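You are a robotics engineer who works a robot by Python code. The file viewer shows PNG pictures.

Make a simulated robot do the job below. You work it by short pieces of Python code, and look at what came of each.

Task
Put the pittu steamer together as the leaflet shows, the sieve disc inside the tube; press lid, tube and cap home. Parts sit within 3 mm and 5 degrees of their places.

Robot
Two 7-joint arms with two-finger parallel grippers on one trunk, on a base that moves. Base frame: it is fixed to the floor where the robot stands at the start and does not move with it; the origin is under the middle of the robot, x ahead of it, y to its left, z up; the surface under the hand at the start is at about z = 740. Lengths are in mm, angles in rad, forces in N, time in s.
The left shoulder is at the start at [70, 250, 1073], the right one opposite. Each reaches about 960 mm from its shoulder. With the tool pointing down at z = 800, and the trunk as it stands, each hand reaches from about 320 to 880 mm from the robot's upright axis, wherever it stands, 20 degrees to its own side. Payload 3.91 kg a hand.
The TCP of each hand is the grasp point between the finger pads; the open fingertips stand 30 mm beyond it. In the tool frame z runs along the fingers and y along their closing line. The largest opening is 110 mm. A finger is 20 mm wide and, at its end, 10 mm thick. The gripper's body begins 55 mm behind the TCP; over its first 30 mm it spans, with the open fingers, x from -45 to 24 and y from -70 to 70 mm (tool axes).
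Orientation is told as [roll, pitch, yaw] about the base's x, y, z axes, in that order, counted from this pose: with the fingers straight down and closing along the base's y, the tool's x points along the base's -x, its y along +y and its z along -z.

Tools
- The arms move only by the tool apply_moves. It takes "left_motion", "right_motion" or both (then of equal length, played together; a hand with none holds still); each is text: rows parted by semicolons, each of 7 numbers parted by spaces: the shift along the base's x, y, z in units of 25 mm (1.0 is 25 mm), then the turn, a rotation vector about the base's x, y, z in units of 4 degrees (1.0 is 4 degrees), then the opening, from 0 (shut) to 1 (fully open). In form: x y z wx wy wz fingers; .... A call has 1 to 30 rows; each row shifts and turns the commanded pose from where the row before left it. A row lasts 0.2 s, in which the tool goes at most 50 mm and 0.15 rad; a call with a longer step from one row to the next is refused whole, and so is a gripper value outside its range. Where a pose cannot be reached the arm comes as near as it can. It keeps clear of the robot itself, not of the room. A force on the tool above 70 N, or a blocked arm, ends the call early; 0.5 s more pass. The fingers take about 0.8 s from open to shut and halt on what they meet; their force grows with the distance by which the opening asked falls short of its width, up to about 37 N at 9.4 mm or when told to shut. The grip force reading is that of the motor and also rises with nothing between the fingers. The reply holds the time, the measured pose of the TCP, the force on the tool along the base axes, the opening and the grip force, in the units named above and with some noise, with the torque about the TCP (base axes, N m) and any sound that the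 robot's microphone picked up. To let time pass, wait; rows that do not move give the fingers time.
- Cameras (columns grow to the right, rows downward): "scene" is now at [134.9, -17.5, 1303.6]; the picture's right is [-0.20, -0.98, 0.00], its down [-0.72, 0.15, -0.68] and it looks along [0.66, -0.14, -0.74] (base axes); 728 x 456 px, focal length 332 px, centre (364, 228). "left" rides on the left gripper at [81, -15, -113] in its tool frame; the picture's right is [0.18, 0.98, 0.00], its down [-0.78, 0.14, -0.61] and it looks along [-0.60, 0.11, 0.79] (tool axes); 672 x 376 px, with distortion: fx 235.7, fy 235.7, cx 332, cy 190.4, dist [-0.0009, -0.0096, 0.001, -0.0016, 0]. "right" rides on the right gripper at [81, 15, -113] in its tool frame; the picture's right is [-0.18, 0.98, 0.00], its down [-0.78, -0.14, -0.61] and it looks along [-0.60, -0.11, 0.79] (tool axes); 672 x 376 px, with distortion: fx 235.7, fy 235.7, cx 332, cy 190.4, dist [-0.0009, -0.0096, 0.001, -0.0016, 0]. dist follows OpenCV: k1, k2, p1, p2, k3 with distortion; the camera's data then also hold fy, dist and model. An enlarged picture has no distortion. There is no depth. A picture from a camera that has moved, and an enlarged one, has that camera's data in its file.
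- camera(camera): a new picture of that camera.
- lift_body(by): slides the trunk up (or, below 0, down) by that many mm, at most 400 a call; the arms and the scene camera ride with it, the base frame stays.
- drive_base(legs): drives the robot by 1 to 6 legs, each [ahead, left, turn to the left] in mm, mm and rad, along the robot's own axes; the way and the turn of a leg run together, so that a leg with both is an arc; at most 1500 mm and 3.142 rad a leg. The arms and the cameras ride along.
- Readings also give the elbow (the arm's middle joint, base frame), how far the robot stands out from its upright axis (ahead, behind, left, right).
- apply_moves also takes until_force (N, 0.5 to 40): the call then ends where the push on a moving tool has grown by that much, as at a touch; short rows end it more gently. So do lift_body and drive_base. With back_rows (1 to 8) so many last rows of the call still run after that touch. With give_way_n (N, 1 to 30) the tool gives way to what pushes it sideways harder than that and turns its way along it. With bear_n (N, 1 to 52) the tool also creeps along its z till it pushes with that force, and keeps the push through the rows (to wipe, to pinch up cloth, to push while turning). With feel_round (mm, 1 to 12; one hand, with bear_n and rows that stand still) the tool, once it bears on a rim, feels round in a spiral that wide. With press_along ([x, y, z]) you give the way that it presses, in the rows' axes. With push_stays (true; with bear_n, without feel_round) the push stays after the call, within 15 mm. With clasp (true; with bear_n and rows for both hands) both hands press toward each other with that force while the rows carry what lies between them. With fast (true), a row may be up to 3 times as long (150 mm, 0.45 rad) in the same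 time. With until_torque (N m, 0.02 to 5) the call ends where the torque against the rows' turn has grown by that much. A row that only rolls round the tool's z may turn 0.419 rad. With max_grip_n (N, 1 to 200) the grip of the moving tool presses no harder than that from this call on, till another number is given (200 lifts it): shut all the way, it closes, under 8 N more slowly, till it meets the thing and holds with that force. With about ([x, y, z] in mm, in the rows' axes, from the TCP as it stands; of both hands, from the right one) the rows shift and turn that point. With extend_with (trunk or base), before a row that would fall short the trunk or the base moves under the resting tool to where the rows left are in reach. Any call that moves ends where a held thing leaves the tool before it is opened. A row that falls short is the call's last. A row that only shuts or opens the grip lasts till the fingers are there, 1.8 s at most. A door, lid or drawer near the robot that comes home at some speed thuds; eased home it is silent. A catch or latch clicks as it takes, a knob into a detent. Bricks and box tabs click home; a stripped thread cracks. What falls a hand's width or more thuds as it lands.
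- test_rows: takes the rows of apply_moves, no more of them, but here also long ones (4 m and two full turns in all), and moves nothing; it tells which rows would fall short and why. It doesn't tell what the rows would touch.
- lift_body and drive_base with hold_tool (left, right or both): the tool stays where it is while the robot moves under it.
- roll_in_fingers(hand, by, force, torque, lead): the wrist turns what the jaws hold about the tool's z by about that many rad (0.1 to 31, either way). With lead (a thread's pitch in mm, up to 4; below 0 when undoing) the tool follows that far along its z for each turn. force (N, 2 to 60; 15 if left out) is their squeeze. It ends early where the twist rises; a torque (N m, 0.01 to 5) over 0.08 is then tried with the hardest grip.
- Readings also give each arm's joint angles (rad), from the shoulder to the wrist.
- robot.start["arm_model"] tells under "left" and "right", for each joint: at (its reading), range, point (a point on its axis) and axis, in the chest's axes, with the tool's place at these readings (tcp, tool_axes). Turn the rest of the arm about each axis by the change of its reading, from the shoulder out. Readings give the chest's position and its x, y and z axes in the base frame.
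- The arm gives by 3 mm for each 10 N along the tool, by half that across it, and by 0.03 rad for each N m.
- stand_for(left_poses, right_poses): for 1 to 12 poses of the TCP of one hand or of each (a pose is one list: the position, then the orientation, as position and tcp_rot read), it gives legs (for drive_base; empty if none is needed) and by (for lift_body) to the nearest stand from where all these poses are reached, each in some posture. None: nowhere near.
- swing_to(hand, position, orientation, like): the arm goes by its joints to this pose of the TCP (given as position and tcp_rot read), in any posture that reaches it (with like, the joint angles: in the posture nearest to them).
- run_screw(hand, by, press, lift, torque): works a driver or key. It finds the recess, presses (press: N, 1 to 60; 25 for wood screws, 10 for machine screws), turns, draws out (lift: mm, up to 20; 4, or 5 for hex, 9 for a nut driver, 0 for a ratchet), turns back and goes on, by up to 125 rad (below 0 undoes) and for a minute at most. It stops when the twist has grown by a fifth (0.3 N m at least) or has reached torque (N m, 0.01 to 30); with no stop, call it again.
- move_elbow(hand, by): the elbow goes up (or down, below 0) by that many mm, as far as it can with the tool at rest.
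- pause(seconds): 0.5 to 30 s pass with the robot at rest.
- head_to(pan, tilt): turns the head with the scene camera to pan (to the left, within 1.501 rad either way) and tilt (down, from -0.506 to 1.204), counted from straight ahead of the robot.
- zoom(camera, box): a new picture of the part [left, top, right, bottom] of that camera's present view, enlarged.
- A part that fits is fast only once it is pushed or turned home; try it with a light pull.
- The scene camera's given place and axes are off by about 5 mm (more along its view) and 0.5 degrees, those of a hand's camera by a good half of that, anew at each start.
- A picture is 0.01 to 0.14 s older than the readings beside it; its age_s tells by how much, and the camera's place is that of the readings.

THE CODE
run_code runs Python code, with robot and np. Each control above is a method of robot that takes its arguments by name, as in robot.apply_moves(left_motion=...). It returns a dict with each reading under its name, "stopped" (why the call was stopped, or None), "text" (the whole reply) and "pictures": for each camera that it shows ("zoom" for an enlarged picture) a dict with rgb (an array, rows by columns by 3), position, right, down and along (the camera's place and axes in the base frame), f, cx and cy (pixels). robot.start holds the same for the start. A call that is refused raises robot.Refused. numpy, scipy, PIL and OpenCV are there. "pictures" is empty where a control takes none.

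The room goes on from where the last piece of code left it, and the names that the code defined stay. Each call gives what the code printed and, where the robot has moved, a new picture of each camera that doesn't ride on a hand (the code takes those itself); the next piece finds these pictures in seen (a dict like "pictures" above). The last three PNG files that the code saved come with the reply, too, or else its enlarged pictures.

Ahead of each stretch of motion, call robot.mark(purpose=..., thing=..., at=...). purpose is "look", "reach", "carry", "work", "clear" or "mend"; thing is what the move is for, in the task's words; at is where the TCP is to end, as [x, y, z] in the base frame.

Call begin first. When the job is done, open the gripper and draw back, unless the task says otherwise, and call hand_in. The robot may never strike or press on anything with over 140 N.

Request:
begin()

```text
The code runs in /workdir/runs/start0.
time_s: 0.0
left_position: [647.6, 145.1, 1040.6]
left_tcp_rot: [0.001, 0.0, 0.0]
left_wrist_force: [0.6, -0.5, -0.3]
left_wrist_torque: [-0.02, -0.02, 0.01]
left_opening: 110.0
left_gripper_force: 0.1
left_joint angles: [1.548, 0.459, -1.114, 1.447, 1.487, -2.011, 0.963]
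left_elbow: [435.3, 411.5, 1074.5]
right_position: [460.4, -380.3, 1088.0]
right_tcp_rot: [0.001, 0.0, 0.001]
right_wrist_force: [-1.5, 0.4, 0.5]
right_wrist_torque: [0.03, -0.02, 0.03]
right_opening: 110.3
right_gripper_force: 0.0
right_joint angles: [1.799, 1.211, -1.26, 1.983, -1.267, 2.007, -2.288]
right_elbow: [223.0, -619.5, 1114.9]
trunk travel left (down, up): [-508.0, 432.0]
robot x, y, heading: [2.2, -2.6, -0.0]
stands out: [705.0, 290.0, 496.0, 696.0]
chest position: [3.9, -1.6, 1076.1]
chest axes: [[1.0, 0.0, -0.0036], [0.0, 1.0, 0.0007], [0.0036, -0.0007, 1.0]]
head pan, tilt: [-0.204, 0.824]
at 0 s; pictures: scene
```

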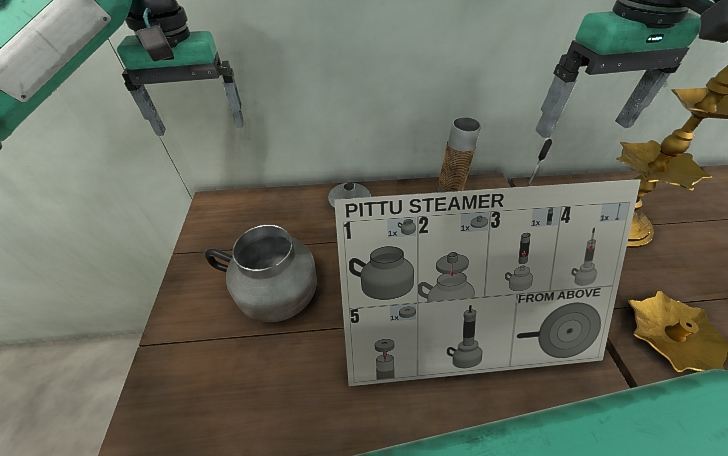

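```python
from PIL import Image
def save(p,name,scale=1):
    im=Image.fromarray(p['rgb'].astype('uint8'))
    if scale!=1: im=im.resize((int(im.width*scale),int(im.height*scale)),Image.LANCZOS)
    im.save(name)
r=robot.zoom(camera='scene',box=[330,175,650,390]); print(r['text']); print(r['pictures'].keys())
p=r['pictures']['zoom']; print({k:(v if k!='rgb' else v.shape) for k,v in p.items()}); save(p,'a.png')
l=robot.camera(camera='left')['pictures']['left']; save(l,'l.png',1.5)
rr=robot.camera(camera='right')['pictures']['right']; save(rr,'r.png',1.5)
print({k:(v if k!='rgb' else v.shape) for k,v in l.items()})
print(robot.start.keys())
print(robot.start['arm_model'])
```

```text
2.12 times; it has an f, cx and cy of its own
dict_keys(['zoom'])
{'position': array([ 134.9,  -17.5, 1303.6]), 'right': array([-0.2027, -0.9792,  0.    ]), 'down': array([-0.7208,  0.1492, -0.6769]), 'along': array([ 0.6629, -0.1372, -0.736 ]), 'f': 703.3, 'cx': 96.8, 'cy': 112.4, 'age_s': 0.07, 'rgb': (456, 728, 3)}
{'position': array([ 567.5,  131.7, 1154.7]), 'right': array([-0.1786,  0.9839,  0.0014]), 'down': array([0.7765, 0.1401, 0.6144]), 'along': array([ 0.6043,  0.1109, -0.789 ]), 'f': 235.7, 'cx': 332.0, 'cy': 190.4, 'fy': 235.7, 'dist': array([-0.0009, -0.0096,  0.001 , -0.0016,  0.    ]), 'model': 'radial', 'age_s': 0.093, 'rgb': (376, 672, 3)}
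dict_keys(['stopped', 'text', 'time_s', 'left_position', 'left_tcp_rot', 'left_wrist_force', 'left_wrist_torque', 'left_opening', 'left_gripper_force', 'left_joint angles', 'left_elbow', 'right_position', 'right_tcp_rot', 'right_wrist_force', 'right_wrist_torque', 'right_opening', 'right_gripper_force', 'right_joint angles', 'right_elbow', 'trunk travel left (down, up)', 'robot x, y, heading', 'stands out', 'chest position', 'chest axes', 'head pan, tilt', 'pictures', 'arm_model'])
{'left': {'at': [1.54828, 0.45867, -1.11369, 1.44653, 1.4865, -2.0101, 0.96395], 'range': [[-1.15192, 2.96706], [-0.40143, 2.56563], [-2.56563, 2.56563], [0.03491, 2.51327], [-2.86234, 2.86234], [-2.00713, 2.00713], [-3.00197, 3.00197]], 'point': [[66.2, 175.2, -2.6], [66.2, 250.8, -2.6], [173.7, 303.9, -4.7], [432.9, 411.8, -0.9], [510.4, 334.6, 48.5], [639.7, 147.6, 156.4], [640.0, 147.6, 101.4]], 'axis': [[0.0, -1.0, 0.0007], [0.0189, 0.0007, 0.9998], [-0.8965, -0.4428, 0.0172], [0.1785, -0.3964, -0.9006], [-0.5136, 0.7432, -0.4289], [-0.8213, -0.5705, -0.0052], [-0.0065, 0.0003, 1.0]], 'slides': [False, False, False, False, False, False, False], 'tcp': [640.9, 147.5, -33.6], 'tool_axes': [[-1.0, -0.0003, -0.0065], [-0.0003, 1.0, -0.0003], [0.0065, -0.0003, -1.0]]}, 'right': {'at': [1.79891, 1.21039, -1.261, 1.98304, -1.26693, 2.00783, -2.28848], 'range': [[-1.15192, 2.96706], [-0.40143, 2.56563], [-2.56563, 2.56563], [0.03491, 2.51327], [-2.86234, 2.86234], [-2.00713, 2.00713], [-3.00197, 3.00197]], 'point': [[66.2, -173.6, -2.3], [66.2, -249.2, -2.3], [107.3, -361.5, 7.5], [219.4, -616.8, 40.4], [302.3, -550.4, 96.4], [451.5, -378.6, 203.7], [451.8, -378.6, 148.7]], 'axis': [[0.0, -1.0, 0.0007], [0.2297, -0.0007, -0.9733], [0.3432, -0.9357, 0.0816], [-0.4964, -0.1069, 0.8615], [0.5931, 0.6829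, 0.4265], [-0.7533, 0.6576, -0.0053], [0.0063, -0.0008, -1.0]], 'slides': [False, False, False, False, False, False, False], 'tcp': [452.7, -378.8, 13.7], 'tool_axes': [[-1.0, -0.0001, -0.0063], [0.0, 1.0, -0.0008], [0.0063, -0.0008, -1.0]]}}
at 0 s; pictures: a.png, l.png, r.png
```

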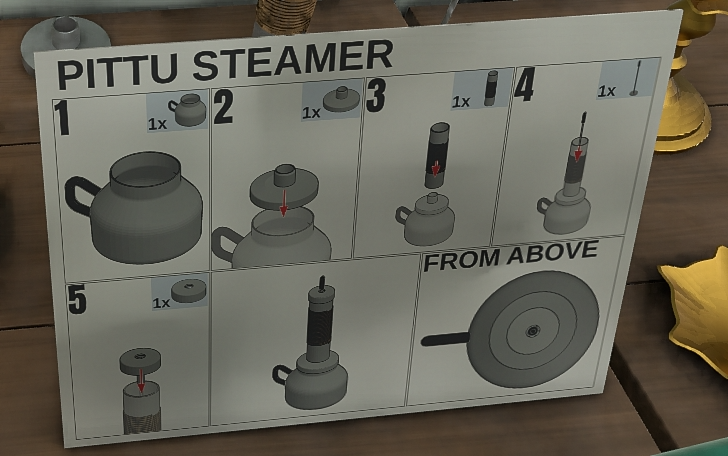

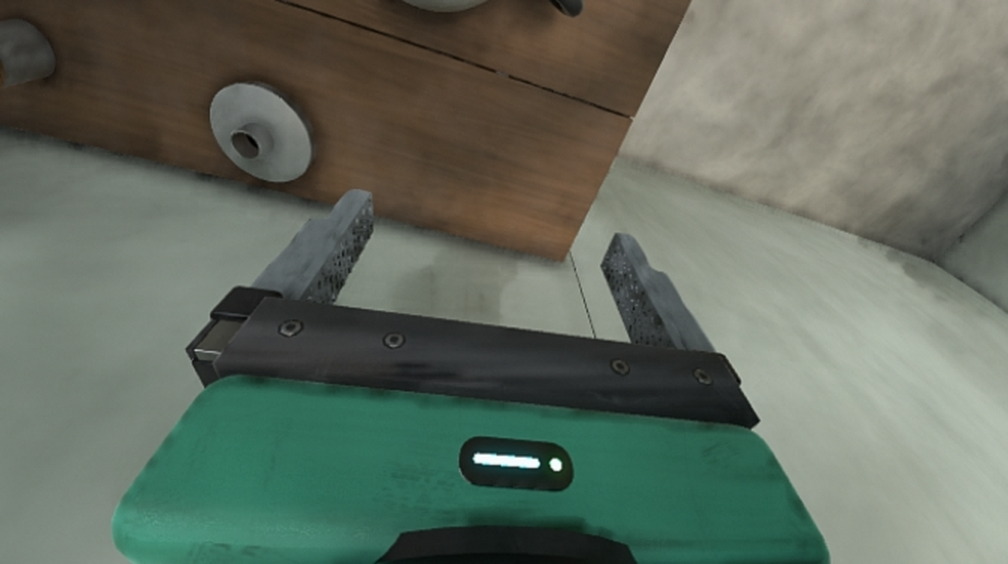

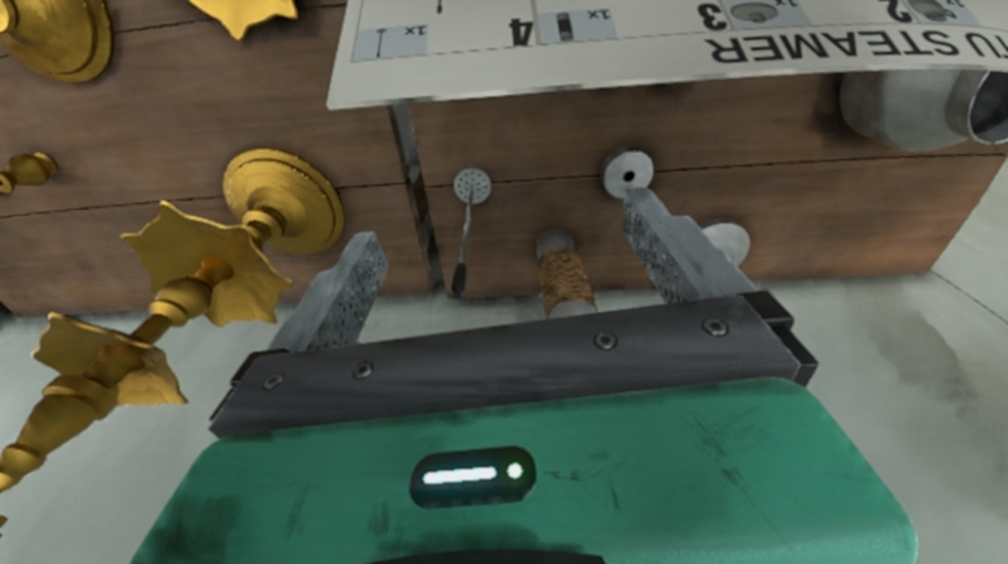

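```python
def Z(cam,box,name=None,scale=1):
    p=robot.zoom(camera=cam,box=box)['pictures']['zoom']
    if name: save(p,name,scale)
    return p
a=Z('scene',[410,205,550,305],'a.png',1.5)
b=Z('scene',[500,195,640,295],'b.png',1.5)
c=Z('scene',[345,290,520,385],'c.png',1.5)
```

```text
at 0 s; pictures: a.png, b.png, c.png
```

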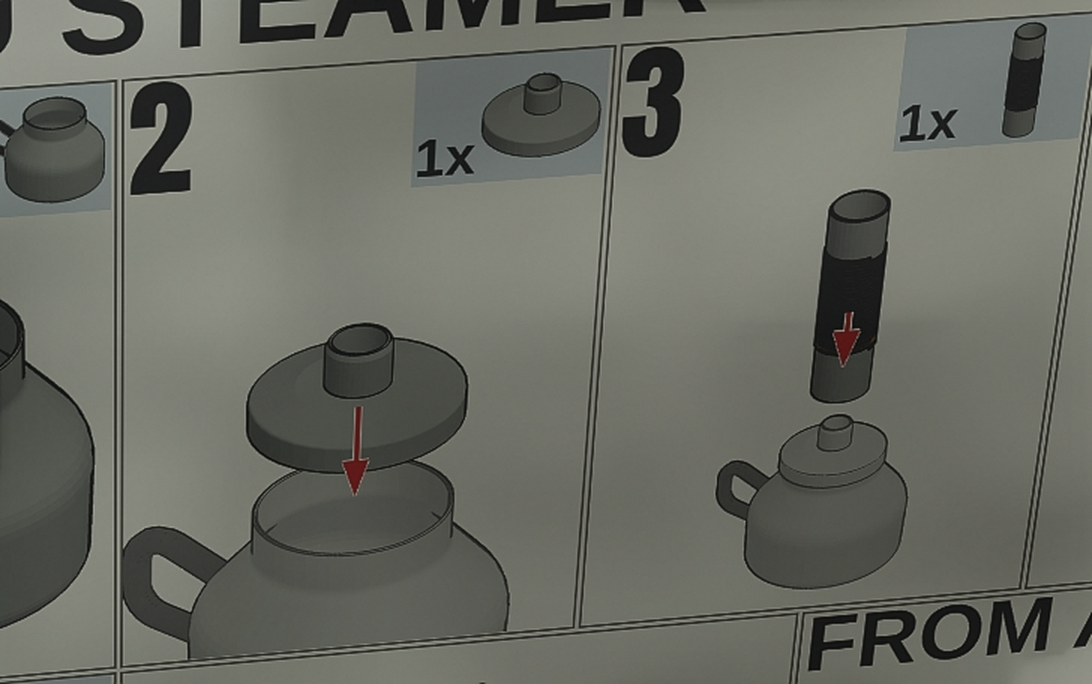

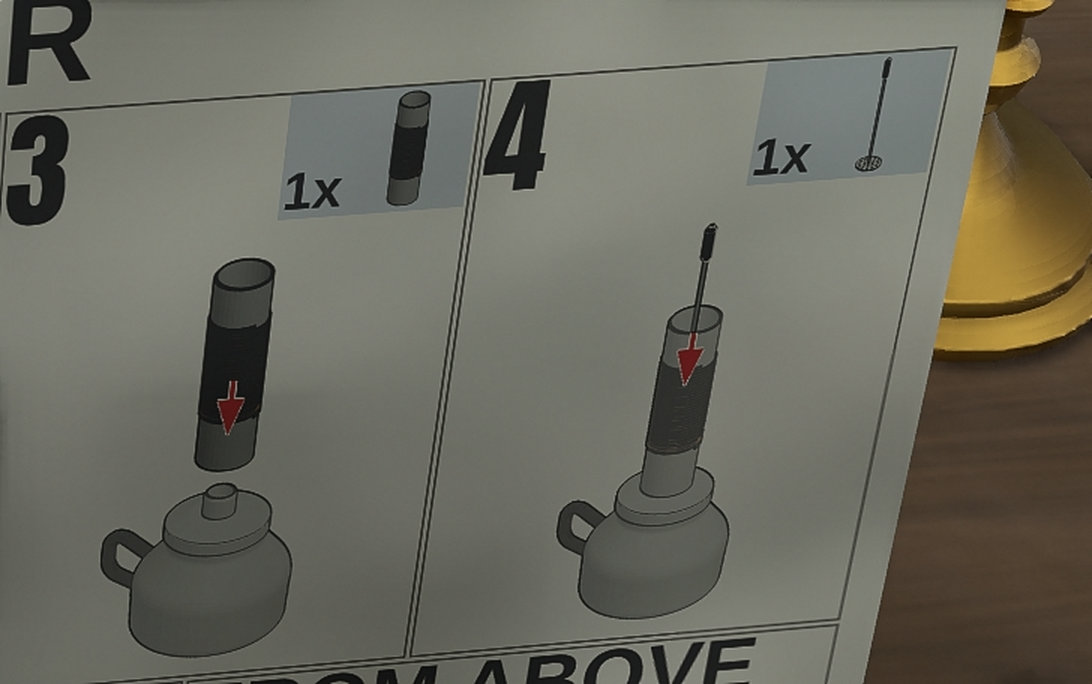

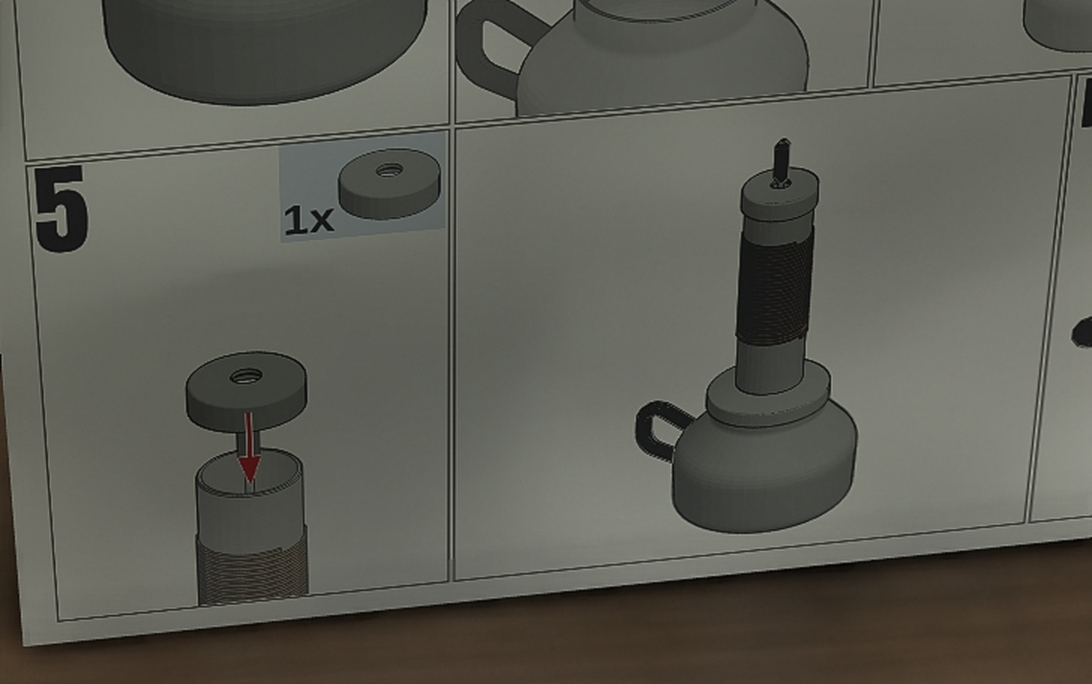

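```python
s_pot=Z('scene',[190,210,350,330],'a.png',1.5)
s_lid=Z('scene',[310,165,400,220],'b.png',1.5)
s_tube=Z('scene',[420,105,570,200],'c.png',1.5)
for p in (s_pot,s_lid,s_tube): print({k:(v if k!='rgb' else v.shape) for k,v in p.items()})
```

```text
{'position': array([ 134.9,  -17.5, 1303.6]), 'right': array([-0.2027, -0.9792,  0.    ]), 'down': array([-0.7208,  0.1492, -0.6769]), 'along': array([ 0.6629, -0.1372, -0.736 ]), 'f': 1260.1, 'cx': 721.2, 'cy': 68.4, 'age_s': 0.07, 'rgb': (456, 728, 3)}
{'position': array([ 134.9,  -17.5, 1303.6]), 'right': array([-0.2027, -0.9792,  0.    ]), 'down': array([-0.7208,  0.1492, -0.6769]), 'along': array([ 0.6629, -0.1372, -0.736 ]), 'f': 2682.3, 'cx': 436.8, 'cy': 515.2, 'age_s': 0.07, 'rgb': (456, 728, 3)}
{'position': array([ 134.9,  -17.5, 1303.6]), 'right': array([-0.2027, -0.9792,  0.    ]), 'down': array([-0.7208,  0.1492, -0.6769]), 'along': array([ 0.6629, -0.1372, -0.736 ]), 'f': 1591.7, 'cx': -264.8, 'cy': 590.4, 'age_s': 0.07, 'rgb': (456, 728, 3)}
at 0 s; pictures: a.png, b.png, c.png
```

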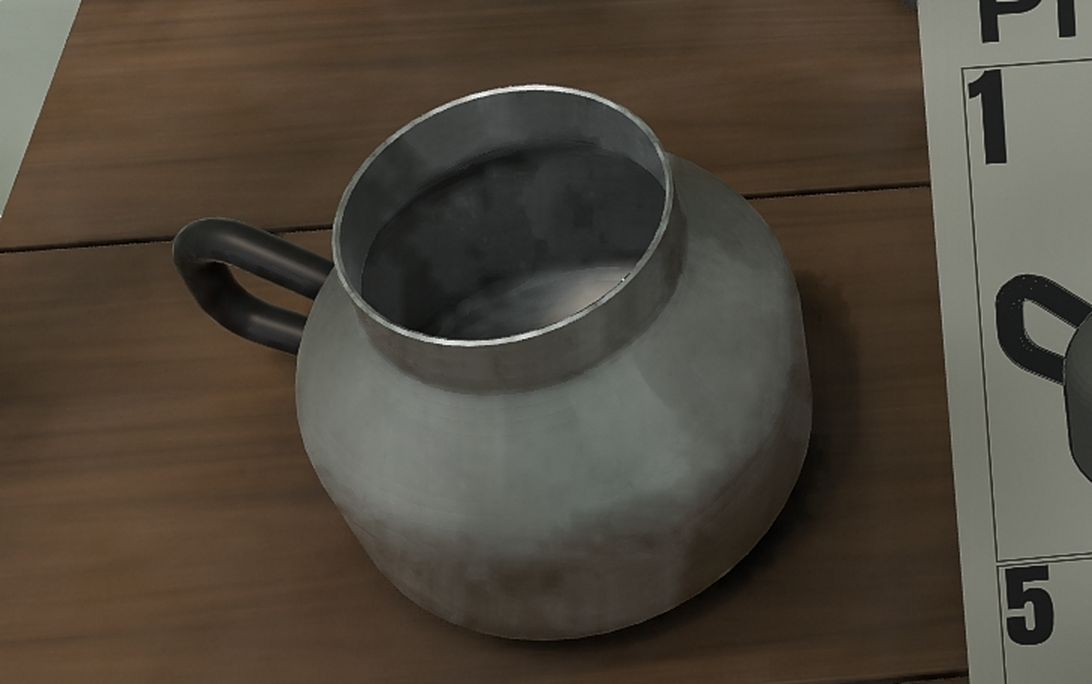

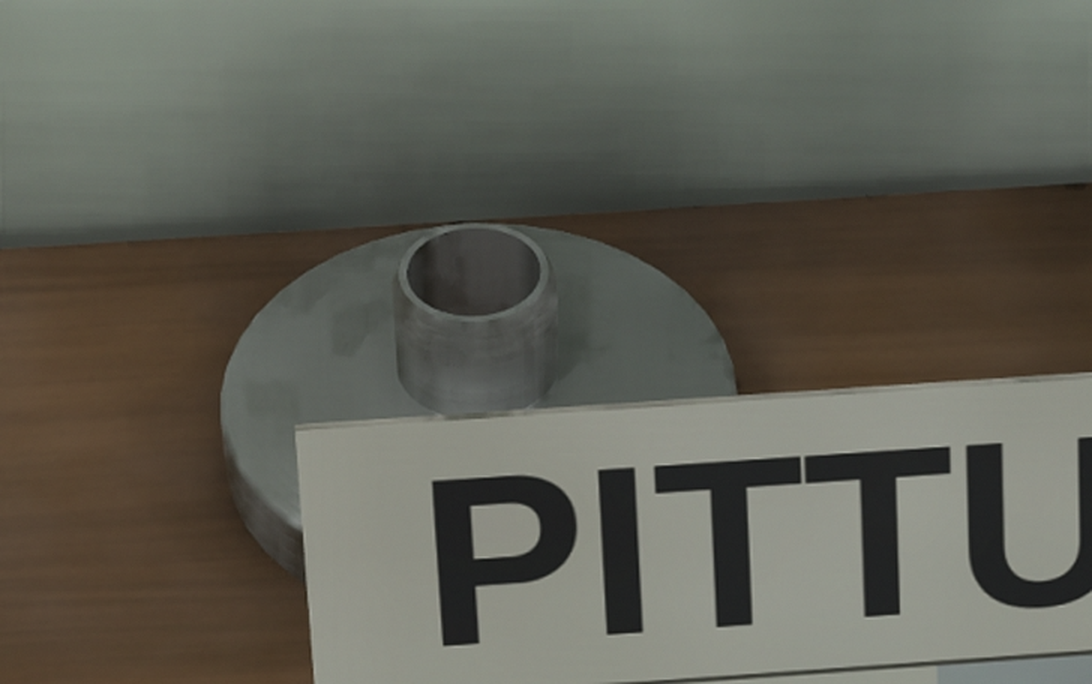

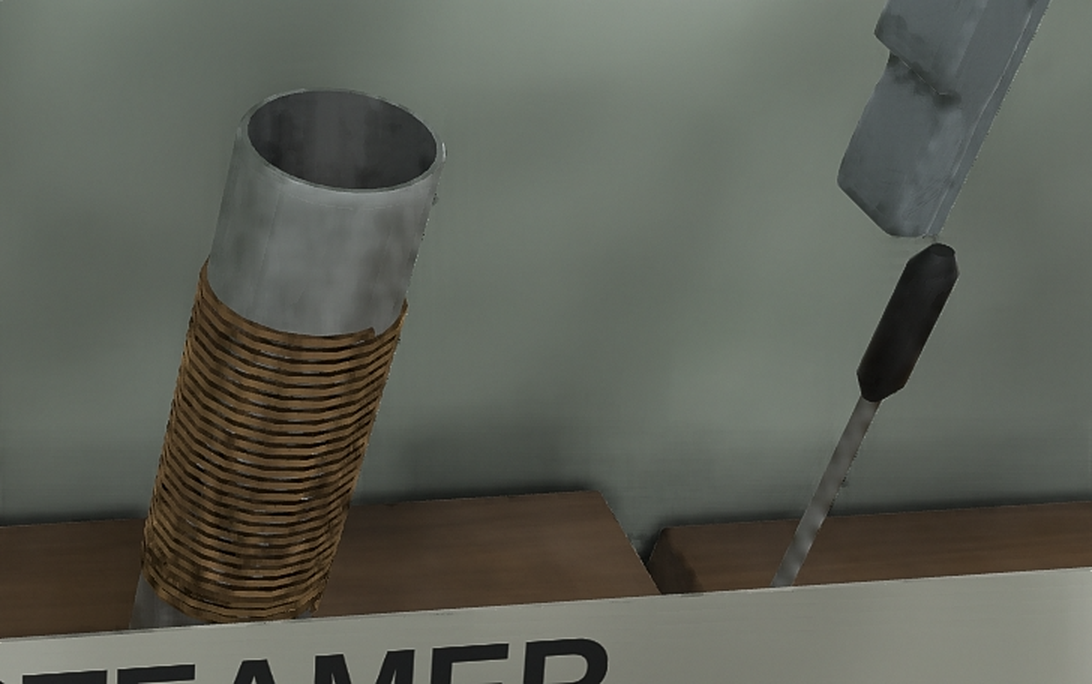

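```python
l_lid=Z('left',[110,45,240,130],'a.png',1.5)
r_rod=Z('right',[270,100,420,220],'b.png',1.5)
r_cap=Z('right',[370,85,520,190],'c.png',1.5)
for p in (l_lid,r_rod,r_cap): print({k:(v if k!='rgb' else v.shape) for k,v in p.items()})
```

```text
{'position': array([ 567.5,  131.7, 1154.7]), 'right': array([-0.1786,  0.9839,  0.0014]), 'down': array([0.7765, 0.1401, 0.6144]), 'along': array([ 0.6043,  0.1109, -0.789 ]), 'f': 1016.1, 'cx': 1019.1, 'cy': 637.9, 'age_s': 0.093, 'rgb': (378, 672, 3)}
{'position': array([ 380.2, -365. , 1201.9]), 'right': array([ 1.788e-01,  9.839e-01, -1.000e-04]), 'down': array([ 0.7754, -0.1408,  0.6155]), 'along': array([ 0.6056, -0.1101, -0.7881]), 'f': 739.9, 'cx': 294.4, 'cy': 284.6, 'age_s': 0.085, 'rgb': (378, 672, 3)}
{'position': array([ 380.2, -365. , 1201.9]), 'right': array([ 1.788e-01,  9.839e-01, -1.000e-04]), 'down': array([ 0.7754, -0.1408,  0.6155]), 'along': array([ 0.6056, -0.1101, -0.7881]), 'f': 836.6, 'cx': -69.5, 'cy': 378.9, 'age_s': 0.085, 'rgb': (378, 672, 3)}
at 0 s; pictures: a.png, b.png, c.png
```

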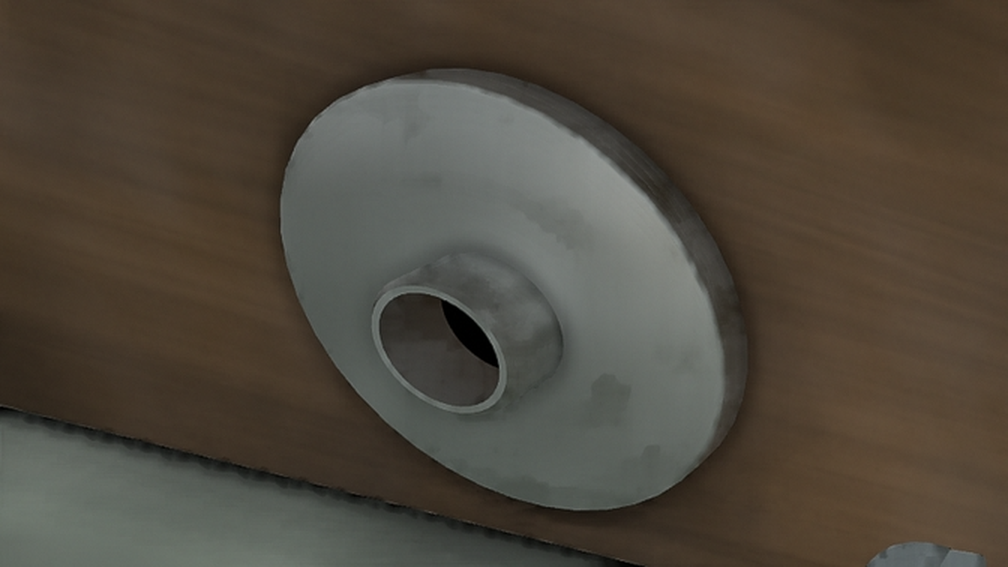

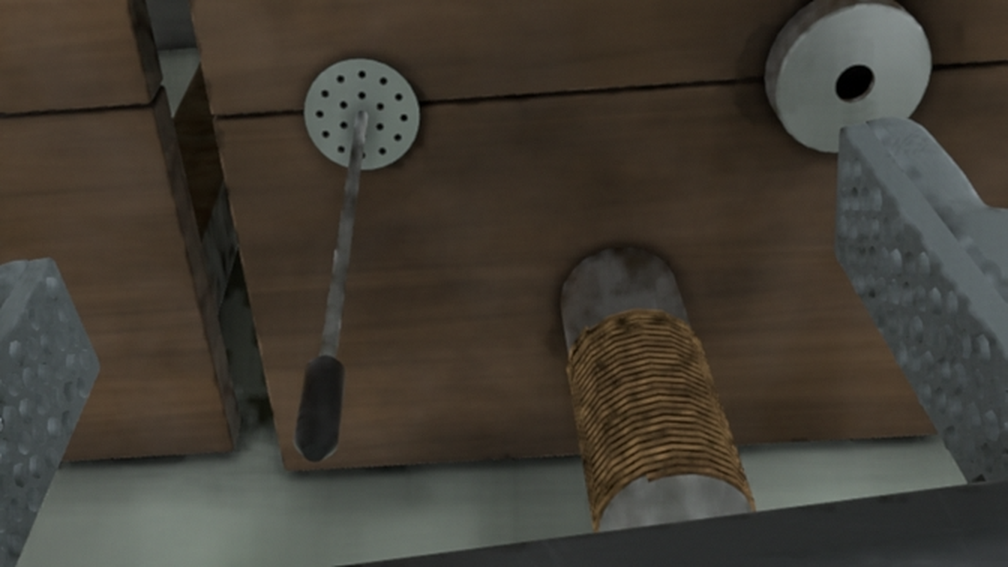

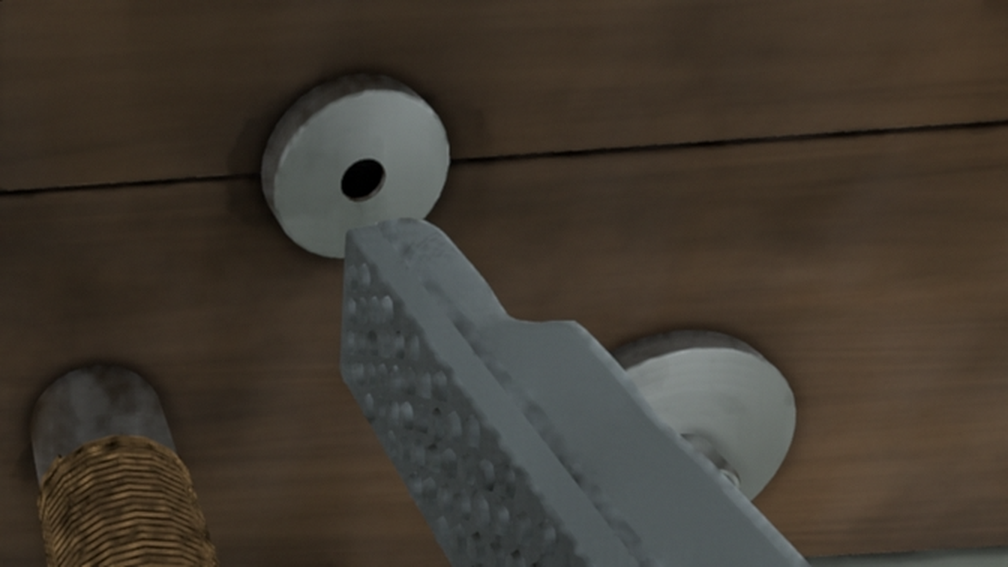

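```python
import cv2
from scipy.optimize import least_squares
from scipy.spatial.transform import Rotation as Rot
def ray(p,u,v,s=1):
    u=(u+0.5)/s-0.5; v=(v+0.5)/s-0.5
    if 'dist' in p and p.get('dist') is not None:
        K=np.array([[p['f'],0,p['cx']],[0,p.get('fy',p['f']),p['cy']],[0,0,1]])
        x,y=cv2.undistortPoints(np.array([[[u,v]]],float),K,np.array(p['dist'],float))[0,0]
    else: x=(u-p['cx'])/p['f']; y=(v-p['cy'])/p['f']
    d=np.array(p['along'])+x*np.array(p['right'])+y*np.array(p['down'])
    return np.array(p['position'],float), d/np.linalg.norm(d)
def onz(p,u,v,z,s=1):
    o,d=ray(p,u,v,s); return o+d*(z-o[2])/d[2]
def proj(p,P,s=1):
    P=np.atleast_2d(P)-np.array(p['position'])
    M=np.linalg.inv(np.array([p['right'],p['down'],p['along']]).T)
    c=P@M.T
    x=c[:,0]/c[:,2]; y=c[:,1]/c[:,2]
    if 'dist' in p and p.get('dist') is not None:
        k1,k2,p1,p2,k3=p['dist']; r2=x*x+y*y; g=1+k1*r2+k2*r2**2+k3*r2**3
        x,y=x*g+2*p1*x*y+p2*(r2+2*x*x), y*g+p1*(r2+2*y*y)+2*p2*x*y
    return (np.stack([x*p['f']+p['cx'],y*p['f']+p['cy']],1)+0.5)*s-0.5
def tri(*rays):
    A=np.zeros((3,3));b=np.zeros(3)
    for o,d in rays:
        M=np.eye(3)-np.outer(d,d);A+=M;b+=M@o
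    P=np.linalg.solve(A,b)
    return P,[round(float(np.linalg.norm(np.cross(P-o,d))),1) for o,d in rays]
np.set_printoptions(precision=2,suppress=True,linewidth=160)
print('spigot top',tri(ray(s_lid,474,272,1.5),ray(l_lid,439,349,1.5)))
print('rod top',tri(ray(s_tube,941,250,1.5),ray(r_rod,315,452,1.5)))
print('grip bottom',tri(ray(s_tube,872,397,1.5),ray(r_rod,328,360,1.5)))
for z in (735,740,745):
    print(z,'disc',onz(r_rod,362,114,z+2,1.5),'cap',onz(r_cap,363,180,z+16,1.5), 'tube foot', onz(r_rod,621,300,z,1.5))
def fitc(p,pts,z,s=1):
    P=np.array([onz(p,u,v,z,s)[:2] for u,v in pts])
    r=least_squares(lambda q:np.linalg.norm(P-q[:2],axis=1)-q[2],[*P.mean(0),20]); return r.x,np.abs(r.fun).max()
potrim=[(533,85),(673,190),(470,347),(332,245),(620,290),(400,125),(620,108),(370,318)]
for z in (840,850,860,870): print('pot',z,fitc(s_pot,potrim,z,1.5))
tuberim=[(241,128),(325,87),(445,152),(360,193),(280,170),(410,108)]
for z in (910,920,930,940,950): print('tube',z,fitc(s_tube,tuberim,z,1.5))
lidrim=[(281,210),(320,120),(420,80),(560,125),(680,240),(724,380),(690,470),(590,510),(450,465),(330,350)]
for z in (750,755,760): print('lid',z,fitc(l_lid,lidrim,z,1.5),fitc(s_lid,[(221,410),(250,330),(330,260),(600,243),(690,300),(735,380),(250,490),(295,530)],z,1.5))
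sc=robot.start['pictures']['scene']
print('leaflet foot',onz(sc,348,386,740),onz(sc,604,360,740))
print('leaflet top R',tri(ray(sc,640,180),ray(rr,328,107,1.5)))
print('table back',onz(sc,195,192,740),onz(sc,503,173,740),onz(l,566,262,740,1.5), onz(r_rod,285,470,740,1.5))
print('pot foot',fitc(s_pot,[(545,640),(440,617),(650,620),(740,560),(380,572),(790,490)],742,1.5))
```

```text
spigot top (array([717.1 , -98.48, 799.  ]), [6.9, 6.9])
rod top (array([ 548.23, -425.76,  990.48]), [3.1, 3.1])
grip bottom (array([ 548.75, -426.12,  948.85]), [2.7, 2.7])
735 disc [ 560.96 -433.24  737.  ] cap [ 579.23 -226.95  751.  ] tube foot [ 676.9  -329.74  735.  ]
740 disc [ 559.02 -432.5   742.  ] cap [ 577.02 -228.48  756.  ] tube foot [ 673.72 -330.11  740.  ]
745 disc [ 557.07 -431.77  747.  ] cap [ 574.82 -230.01  761.  ] tube foot [ 670.54 -330.49  745.  ]
pot 840 (array([545.4 ,  85.06,  53.24]), np.float64(1.0408727533649582))
pot 850 (array([536.54,  82.85,  52.09]), np.float64(1.0184207960736131))
pot 860 (array([527.69,  80.64,  50.94]), np.float64(0.995968838867384))
pot 870 (array([518.83,  78.42,  49.79]), np.float64(0.9735168803454783))
tube 910 (array([ 755.26, -383.78,   31.29]), np.float64(1.0541593593529726))
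tube 920 (array([ 739.5 , -374.47,   30.49]), np.float64(1.027376855418236))
tube 930 (array([ 723.74, -365.17,   29.7 ]), np.float64(1.0005943509297985))
tube 940 (array([ 707.98, -355.86,   28.9 ]), np.float64(0.9738118472337014))
tube 950 (array([ 692.22, -346.56,   28.11]), np.float64(0.9470293427858039))
lid 750 (array([ 719.76, -101.69,   51.28]), np.float64(0.6506469556918049)) (array([ 744.09, -106.63,   52.91]), np.float64(0.853254615174535))
lid 755 (array([717.87, -98.8 ,  50.64]), np.float64(0.642608321583154)) (array([ 738.59, -105.82,   52.43]), np.float64(0.8455481970902454))
lid 760 (array([715.99, -95.92,  50.01]), np.float64(0.6345696881042215)) (array([ 733.09, -105.02,   51.95]), np.float64(0.8378417788035364))
leaflet foot [310.2  -27.54 740.  ] [ 263.41 -458.38  740.  ]
leaflet top R (array([ 400.83, -449.78, 1020.26]), [0.2, 0.2])
table back [853.28 276.55 740.  ] [ 765.15 -534.73  740.  ] [826.03 276.65 740.  ] [ 749.   -518.85  740.  ]
pot foot (array([523.2 ,  79.33,  77.95]), np.float64(0.5682150392177903))
at 0 s; pictures: none, as the robot has not moved
```

```python
s_lg=Z('scene',[80,0,300,145],'a.png',1.5)
s_rg=Z('scene',[500,0,728,145],'b.png',1.5)
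s_wall=Z('scene',[0,270,200,456],'c.png',1.5)
print(onz(sc,0,344,0),onz(sc,135,336,0), onz(l,620,155,0,1.5),onz(l,930,265,0,1.5))
print(onz(sc,100,455,740))
print('lamp',onz(rr,283,200,745,1.5))
```

```text
[ 983.5  1308.98    0.  ] [909.22 783.39   0.  ] [856.19 584.89   0.  ] [1029.72 2010.71    0.  ]
[290.37 332.36 740.  ]
lamp [ 530.27 -693.64  745.  ]
at 0 s; pictures: a.png, b.png, c.png
```

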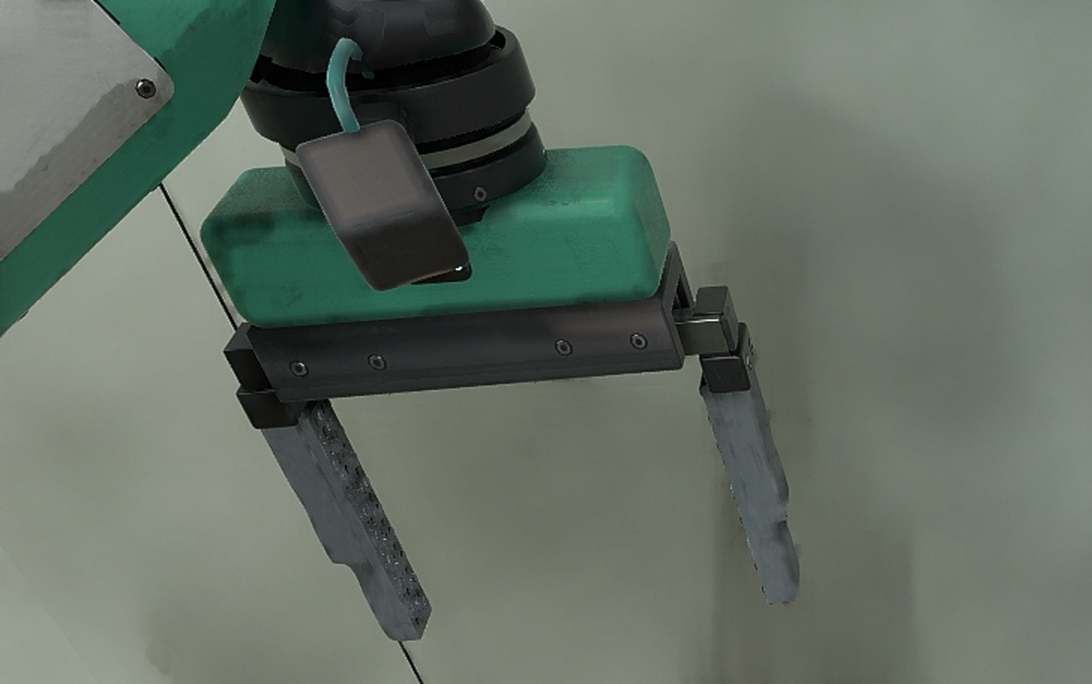

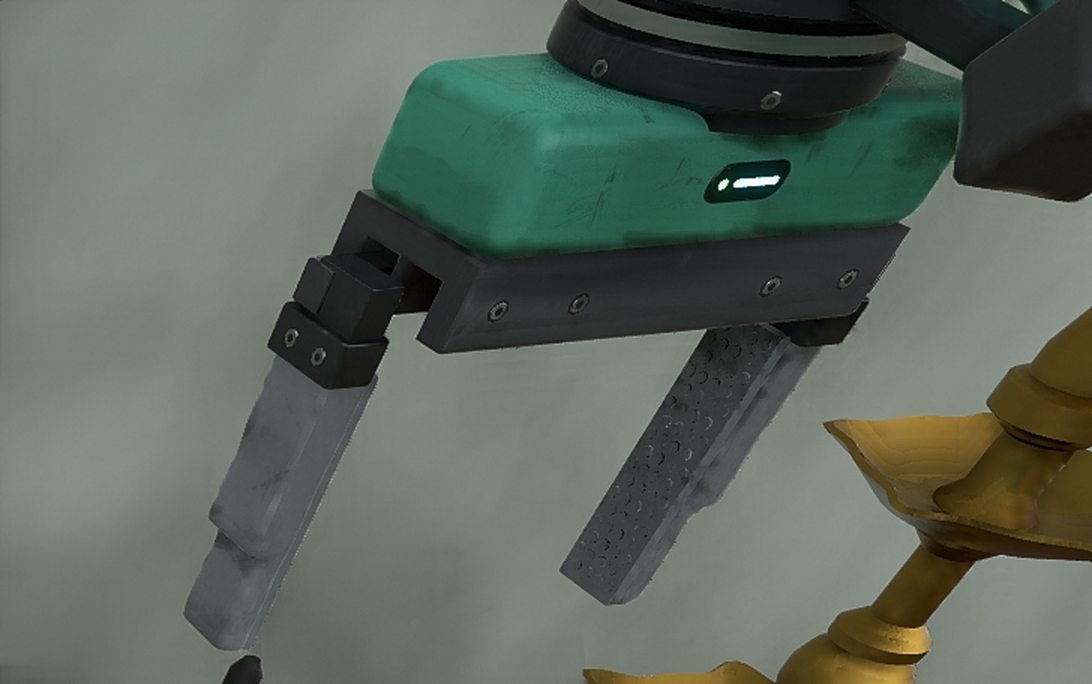

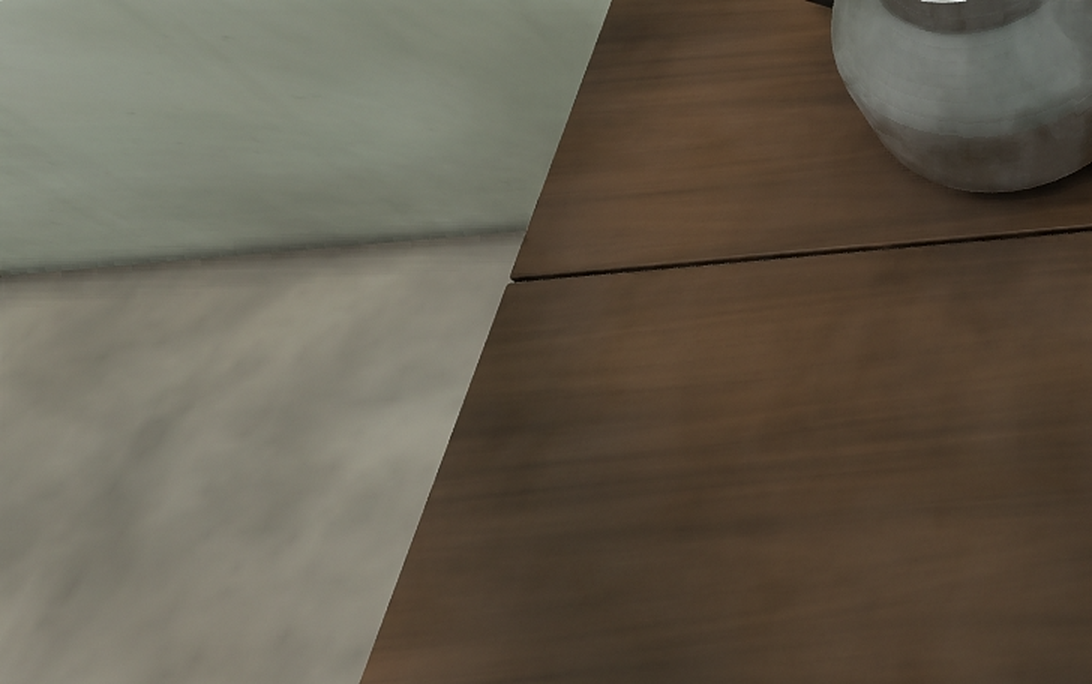

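```python
l_f1=Z('left',[150,110,310,210],'a.png',1.5)
l_f2=Z('left',[360,140,520,240],'b.png',1.5)
def toolR(rpy): return Rot.from_euler('xyz',rpy).as_matrix()@np.diag([-1,1,-1])
st=robot.start
def fingerpts(pos,rpy,op):
    R=toolR(rpy); out=[]
    for sy in (-1,1):
        for x in (-10,10):
            for dy in (0,10):
                out.append(np.array(pos)+R@np.array([x,sy*(op/2+dy),30]))
    return np.array(out)
FL=fingerpts(st['left_position'],st['left_tcp_rot'],110); FR=fingerpts(st['right_position'],st['right_tcp_rot'],110)
def show(p,name,pts=None,curves=None,s=1.5,gain=1.0):
    im=cv2.resize(np.clip(p['rgb'].astype(float)*gain,0,255).astype('uint8'),None,fx=s,fy=s,interpolation=cv2.INTER_CUBIC)
    if pts is not None:
        for u,v in proj(p,pts,s):
            if abs(u)<5000 and abs(v)<5000: cv2.circle(im,(int(round(u)),int(round(v))),2,(255,0,0),-1)
    cols=[(255,0,0),(0,255,0),(0,160,255),(255,255,0),(255,0,255),(0,255,255)]
    for i,c in enumerate(curves or []):
        for u,v in proj(p,c,s):
            if abs(u)<5000 and abs(v)<5000: cv2.circle(im,(int(round(u)),int(round(v))),1,cols[i%6],-1)
    Image.fromarray(im).save(name)
show(l_f1,'a.png',FL);show(l_f2,'b.png',FL);show(s_lg,'c.png',FL)
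print(proj(s_rg,FR,1.5))
```

```text
[[533.62 607.5 ]
 [563.3  603.85]
 [582.19 644.02]
 [612.59 640.15]
 [194.99 649.13]
 [163.06 653.06]
 [234.89 688.22]
 [202.1  692.39]]
at 0 s; pictures: a.png, b.png, c.png
```

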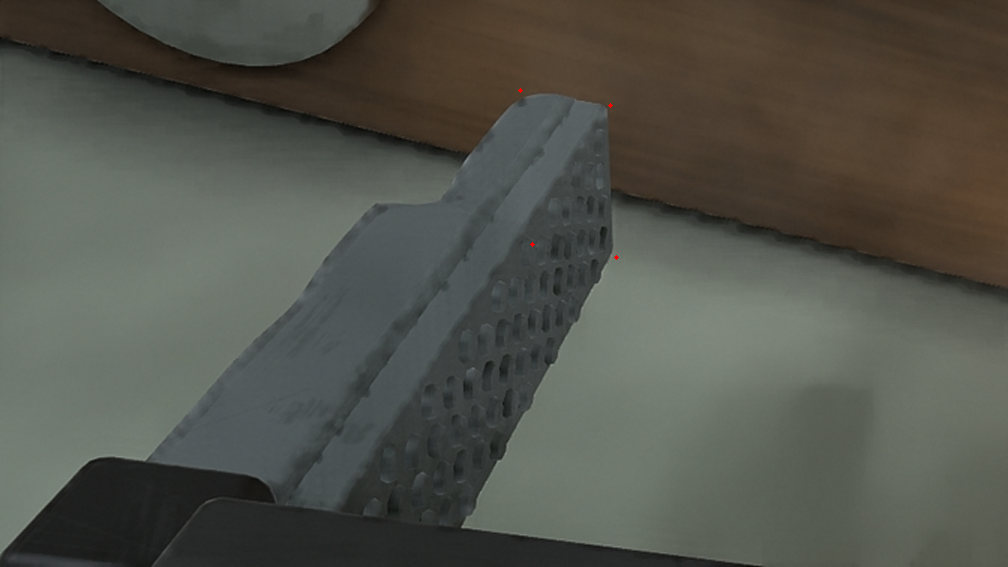

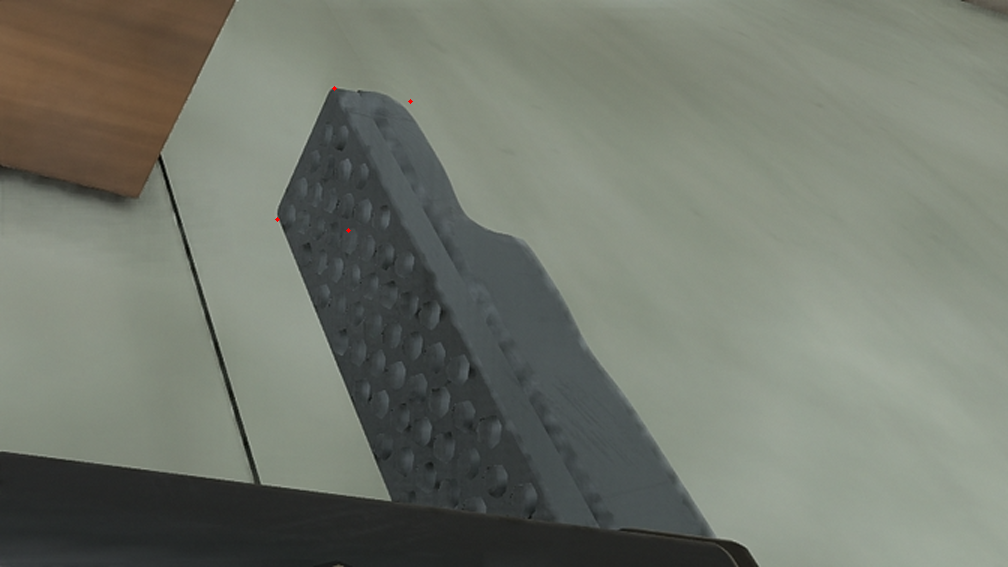

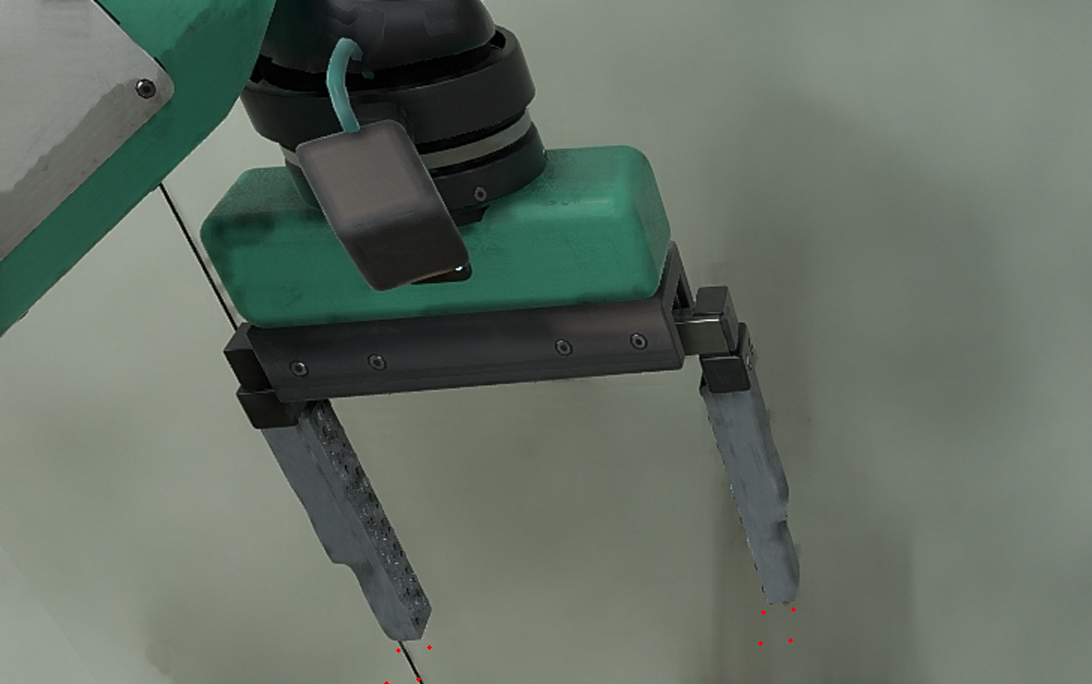

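```python
r_f1=Z('right',[160,135,320,235]); r_f2=Z('right',[370,105,530,205])
show(r_f1,'a.png',FR);show(r_f2,'b.png',FR)
s_cor=Z('scene',[150,170,280,260],'c.png',1.5)
print(proj(r_f1,FR,1.5)[[0,2]],proj(r_f2,FR,1.5)[[4,6]])
print(proj(l_f1,FL,1.5)[[0,2]],proj(l_f2,FL,1.5)[[4,6]])
```

```text
[[622.87 248.65]
 [563.91 117.53]] [[281.69 289.11]
 [285.99 138.43]]
[[615.66 257.35]
 [609.93 105.3 ]] [[276.55 219.08]
 [333.91  88.34]]
at 0 s; pictures: a.png, b.png, c.png
```

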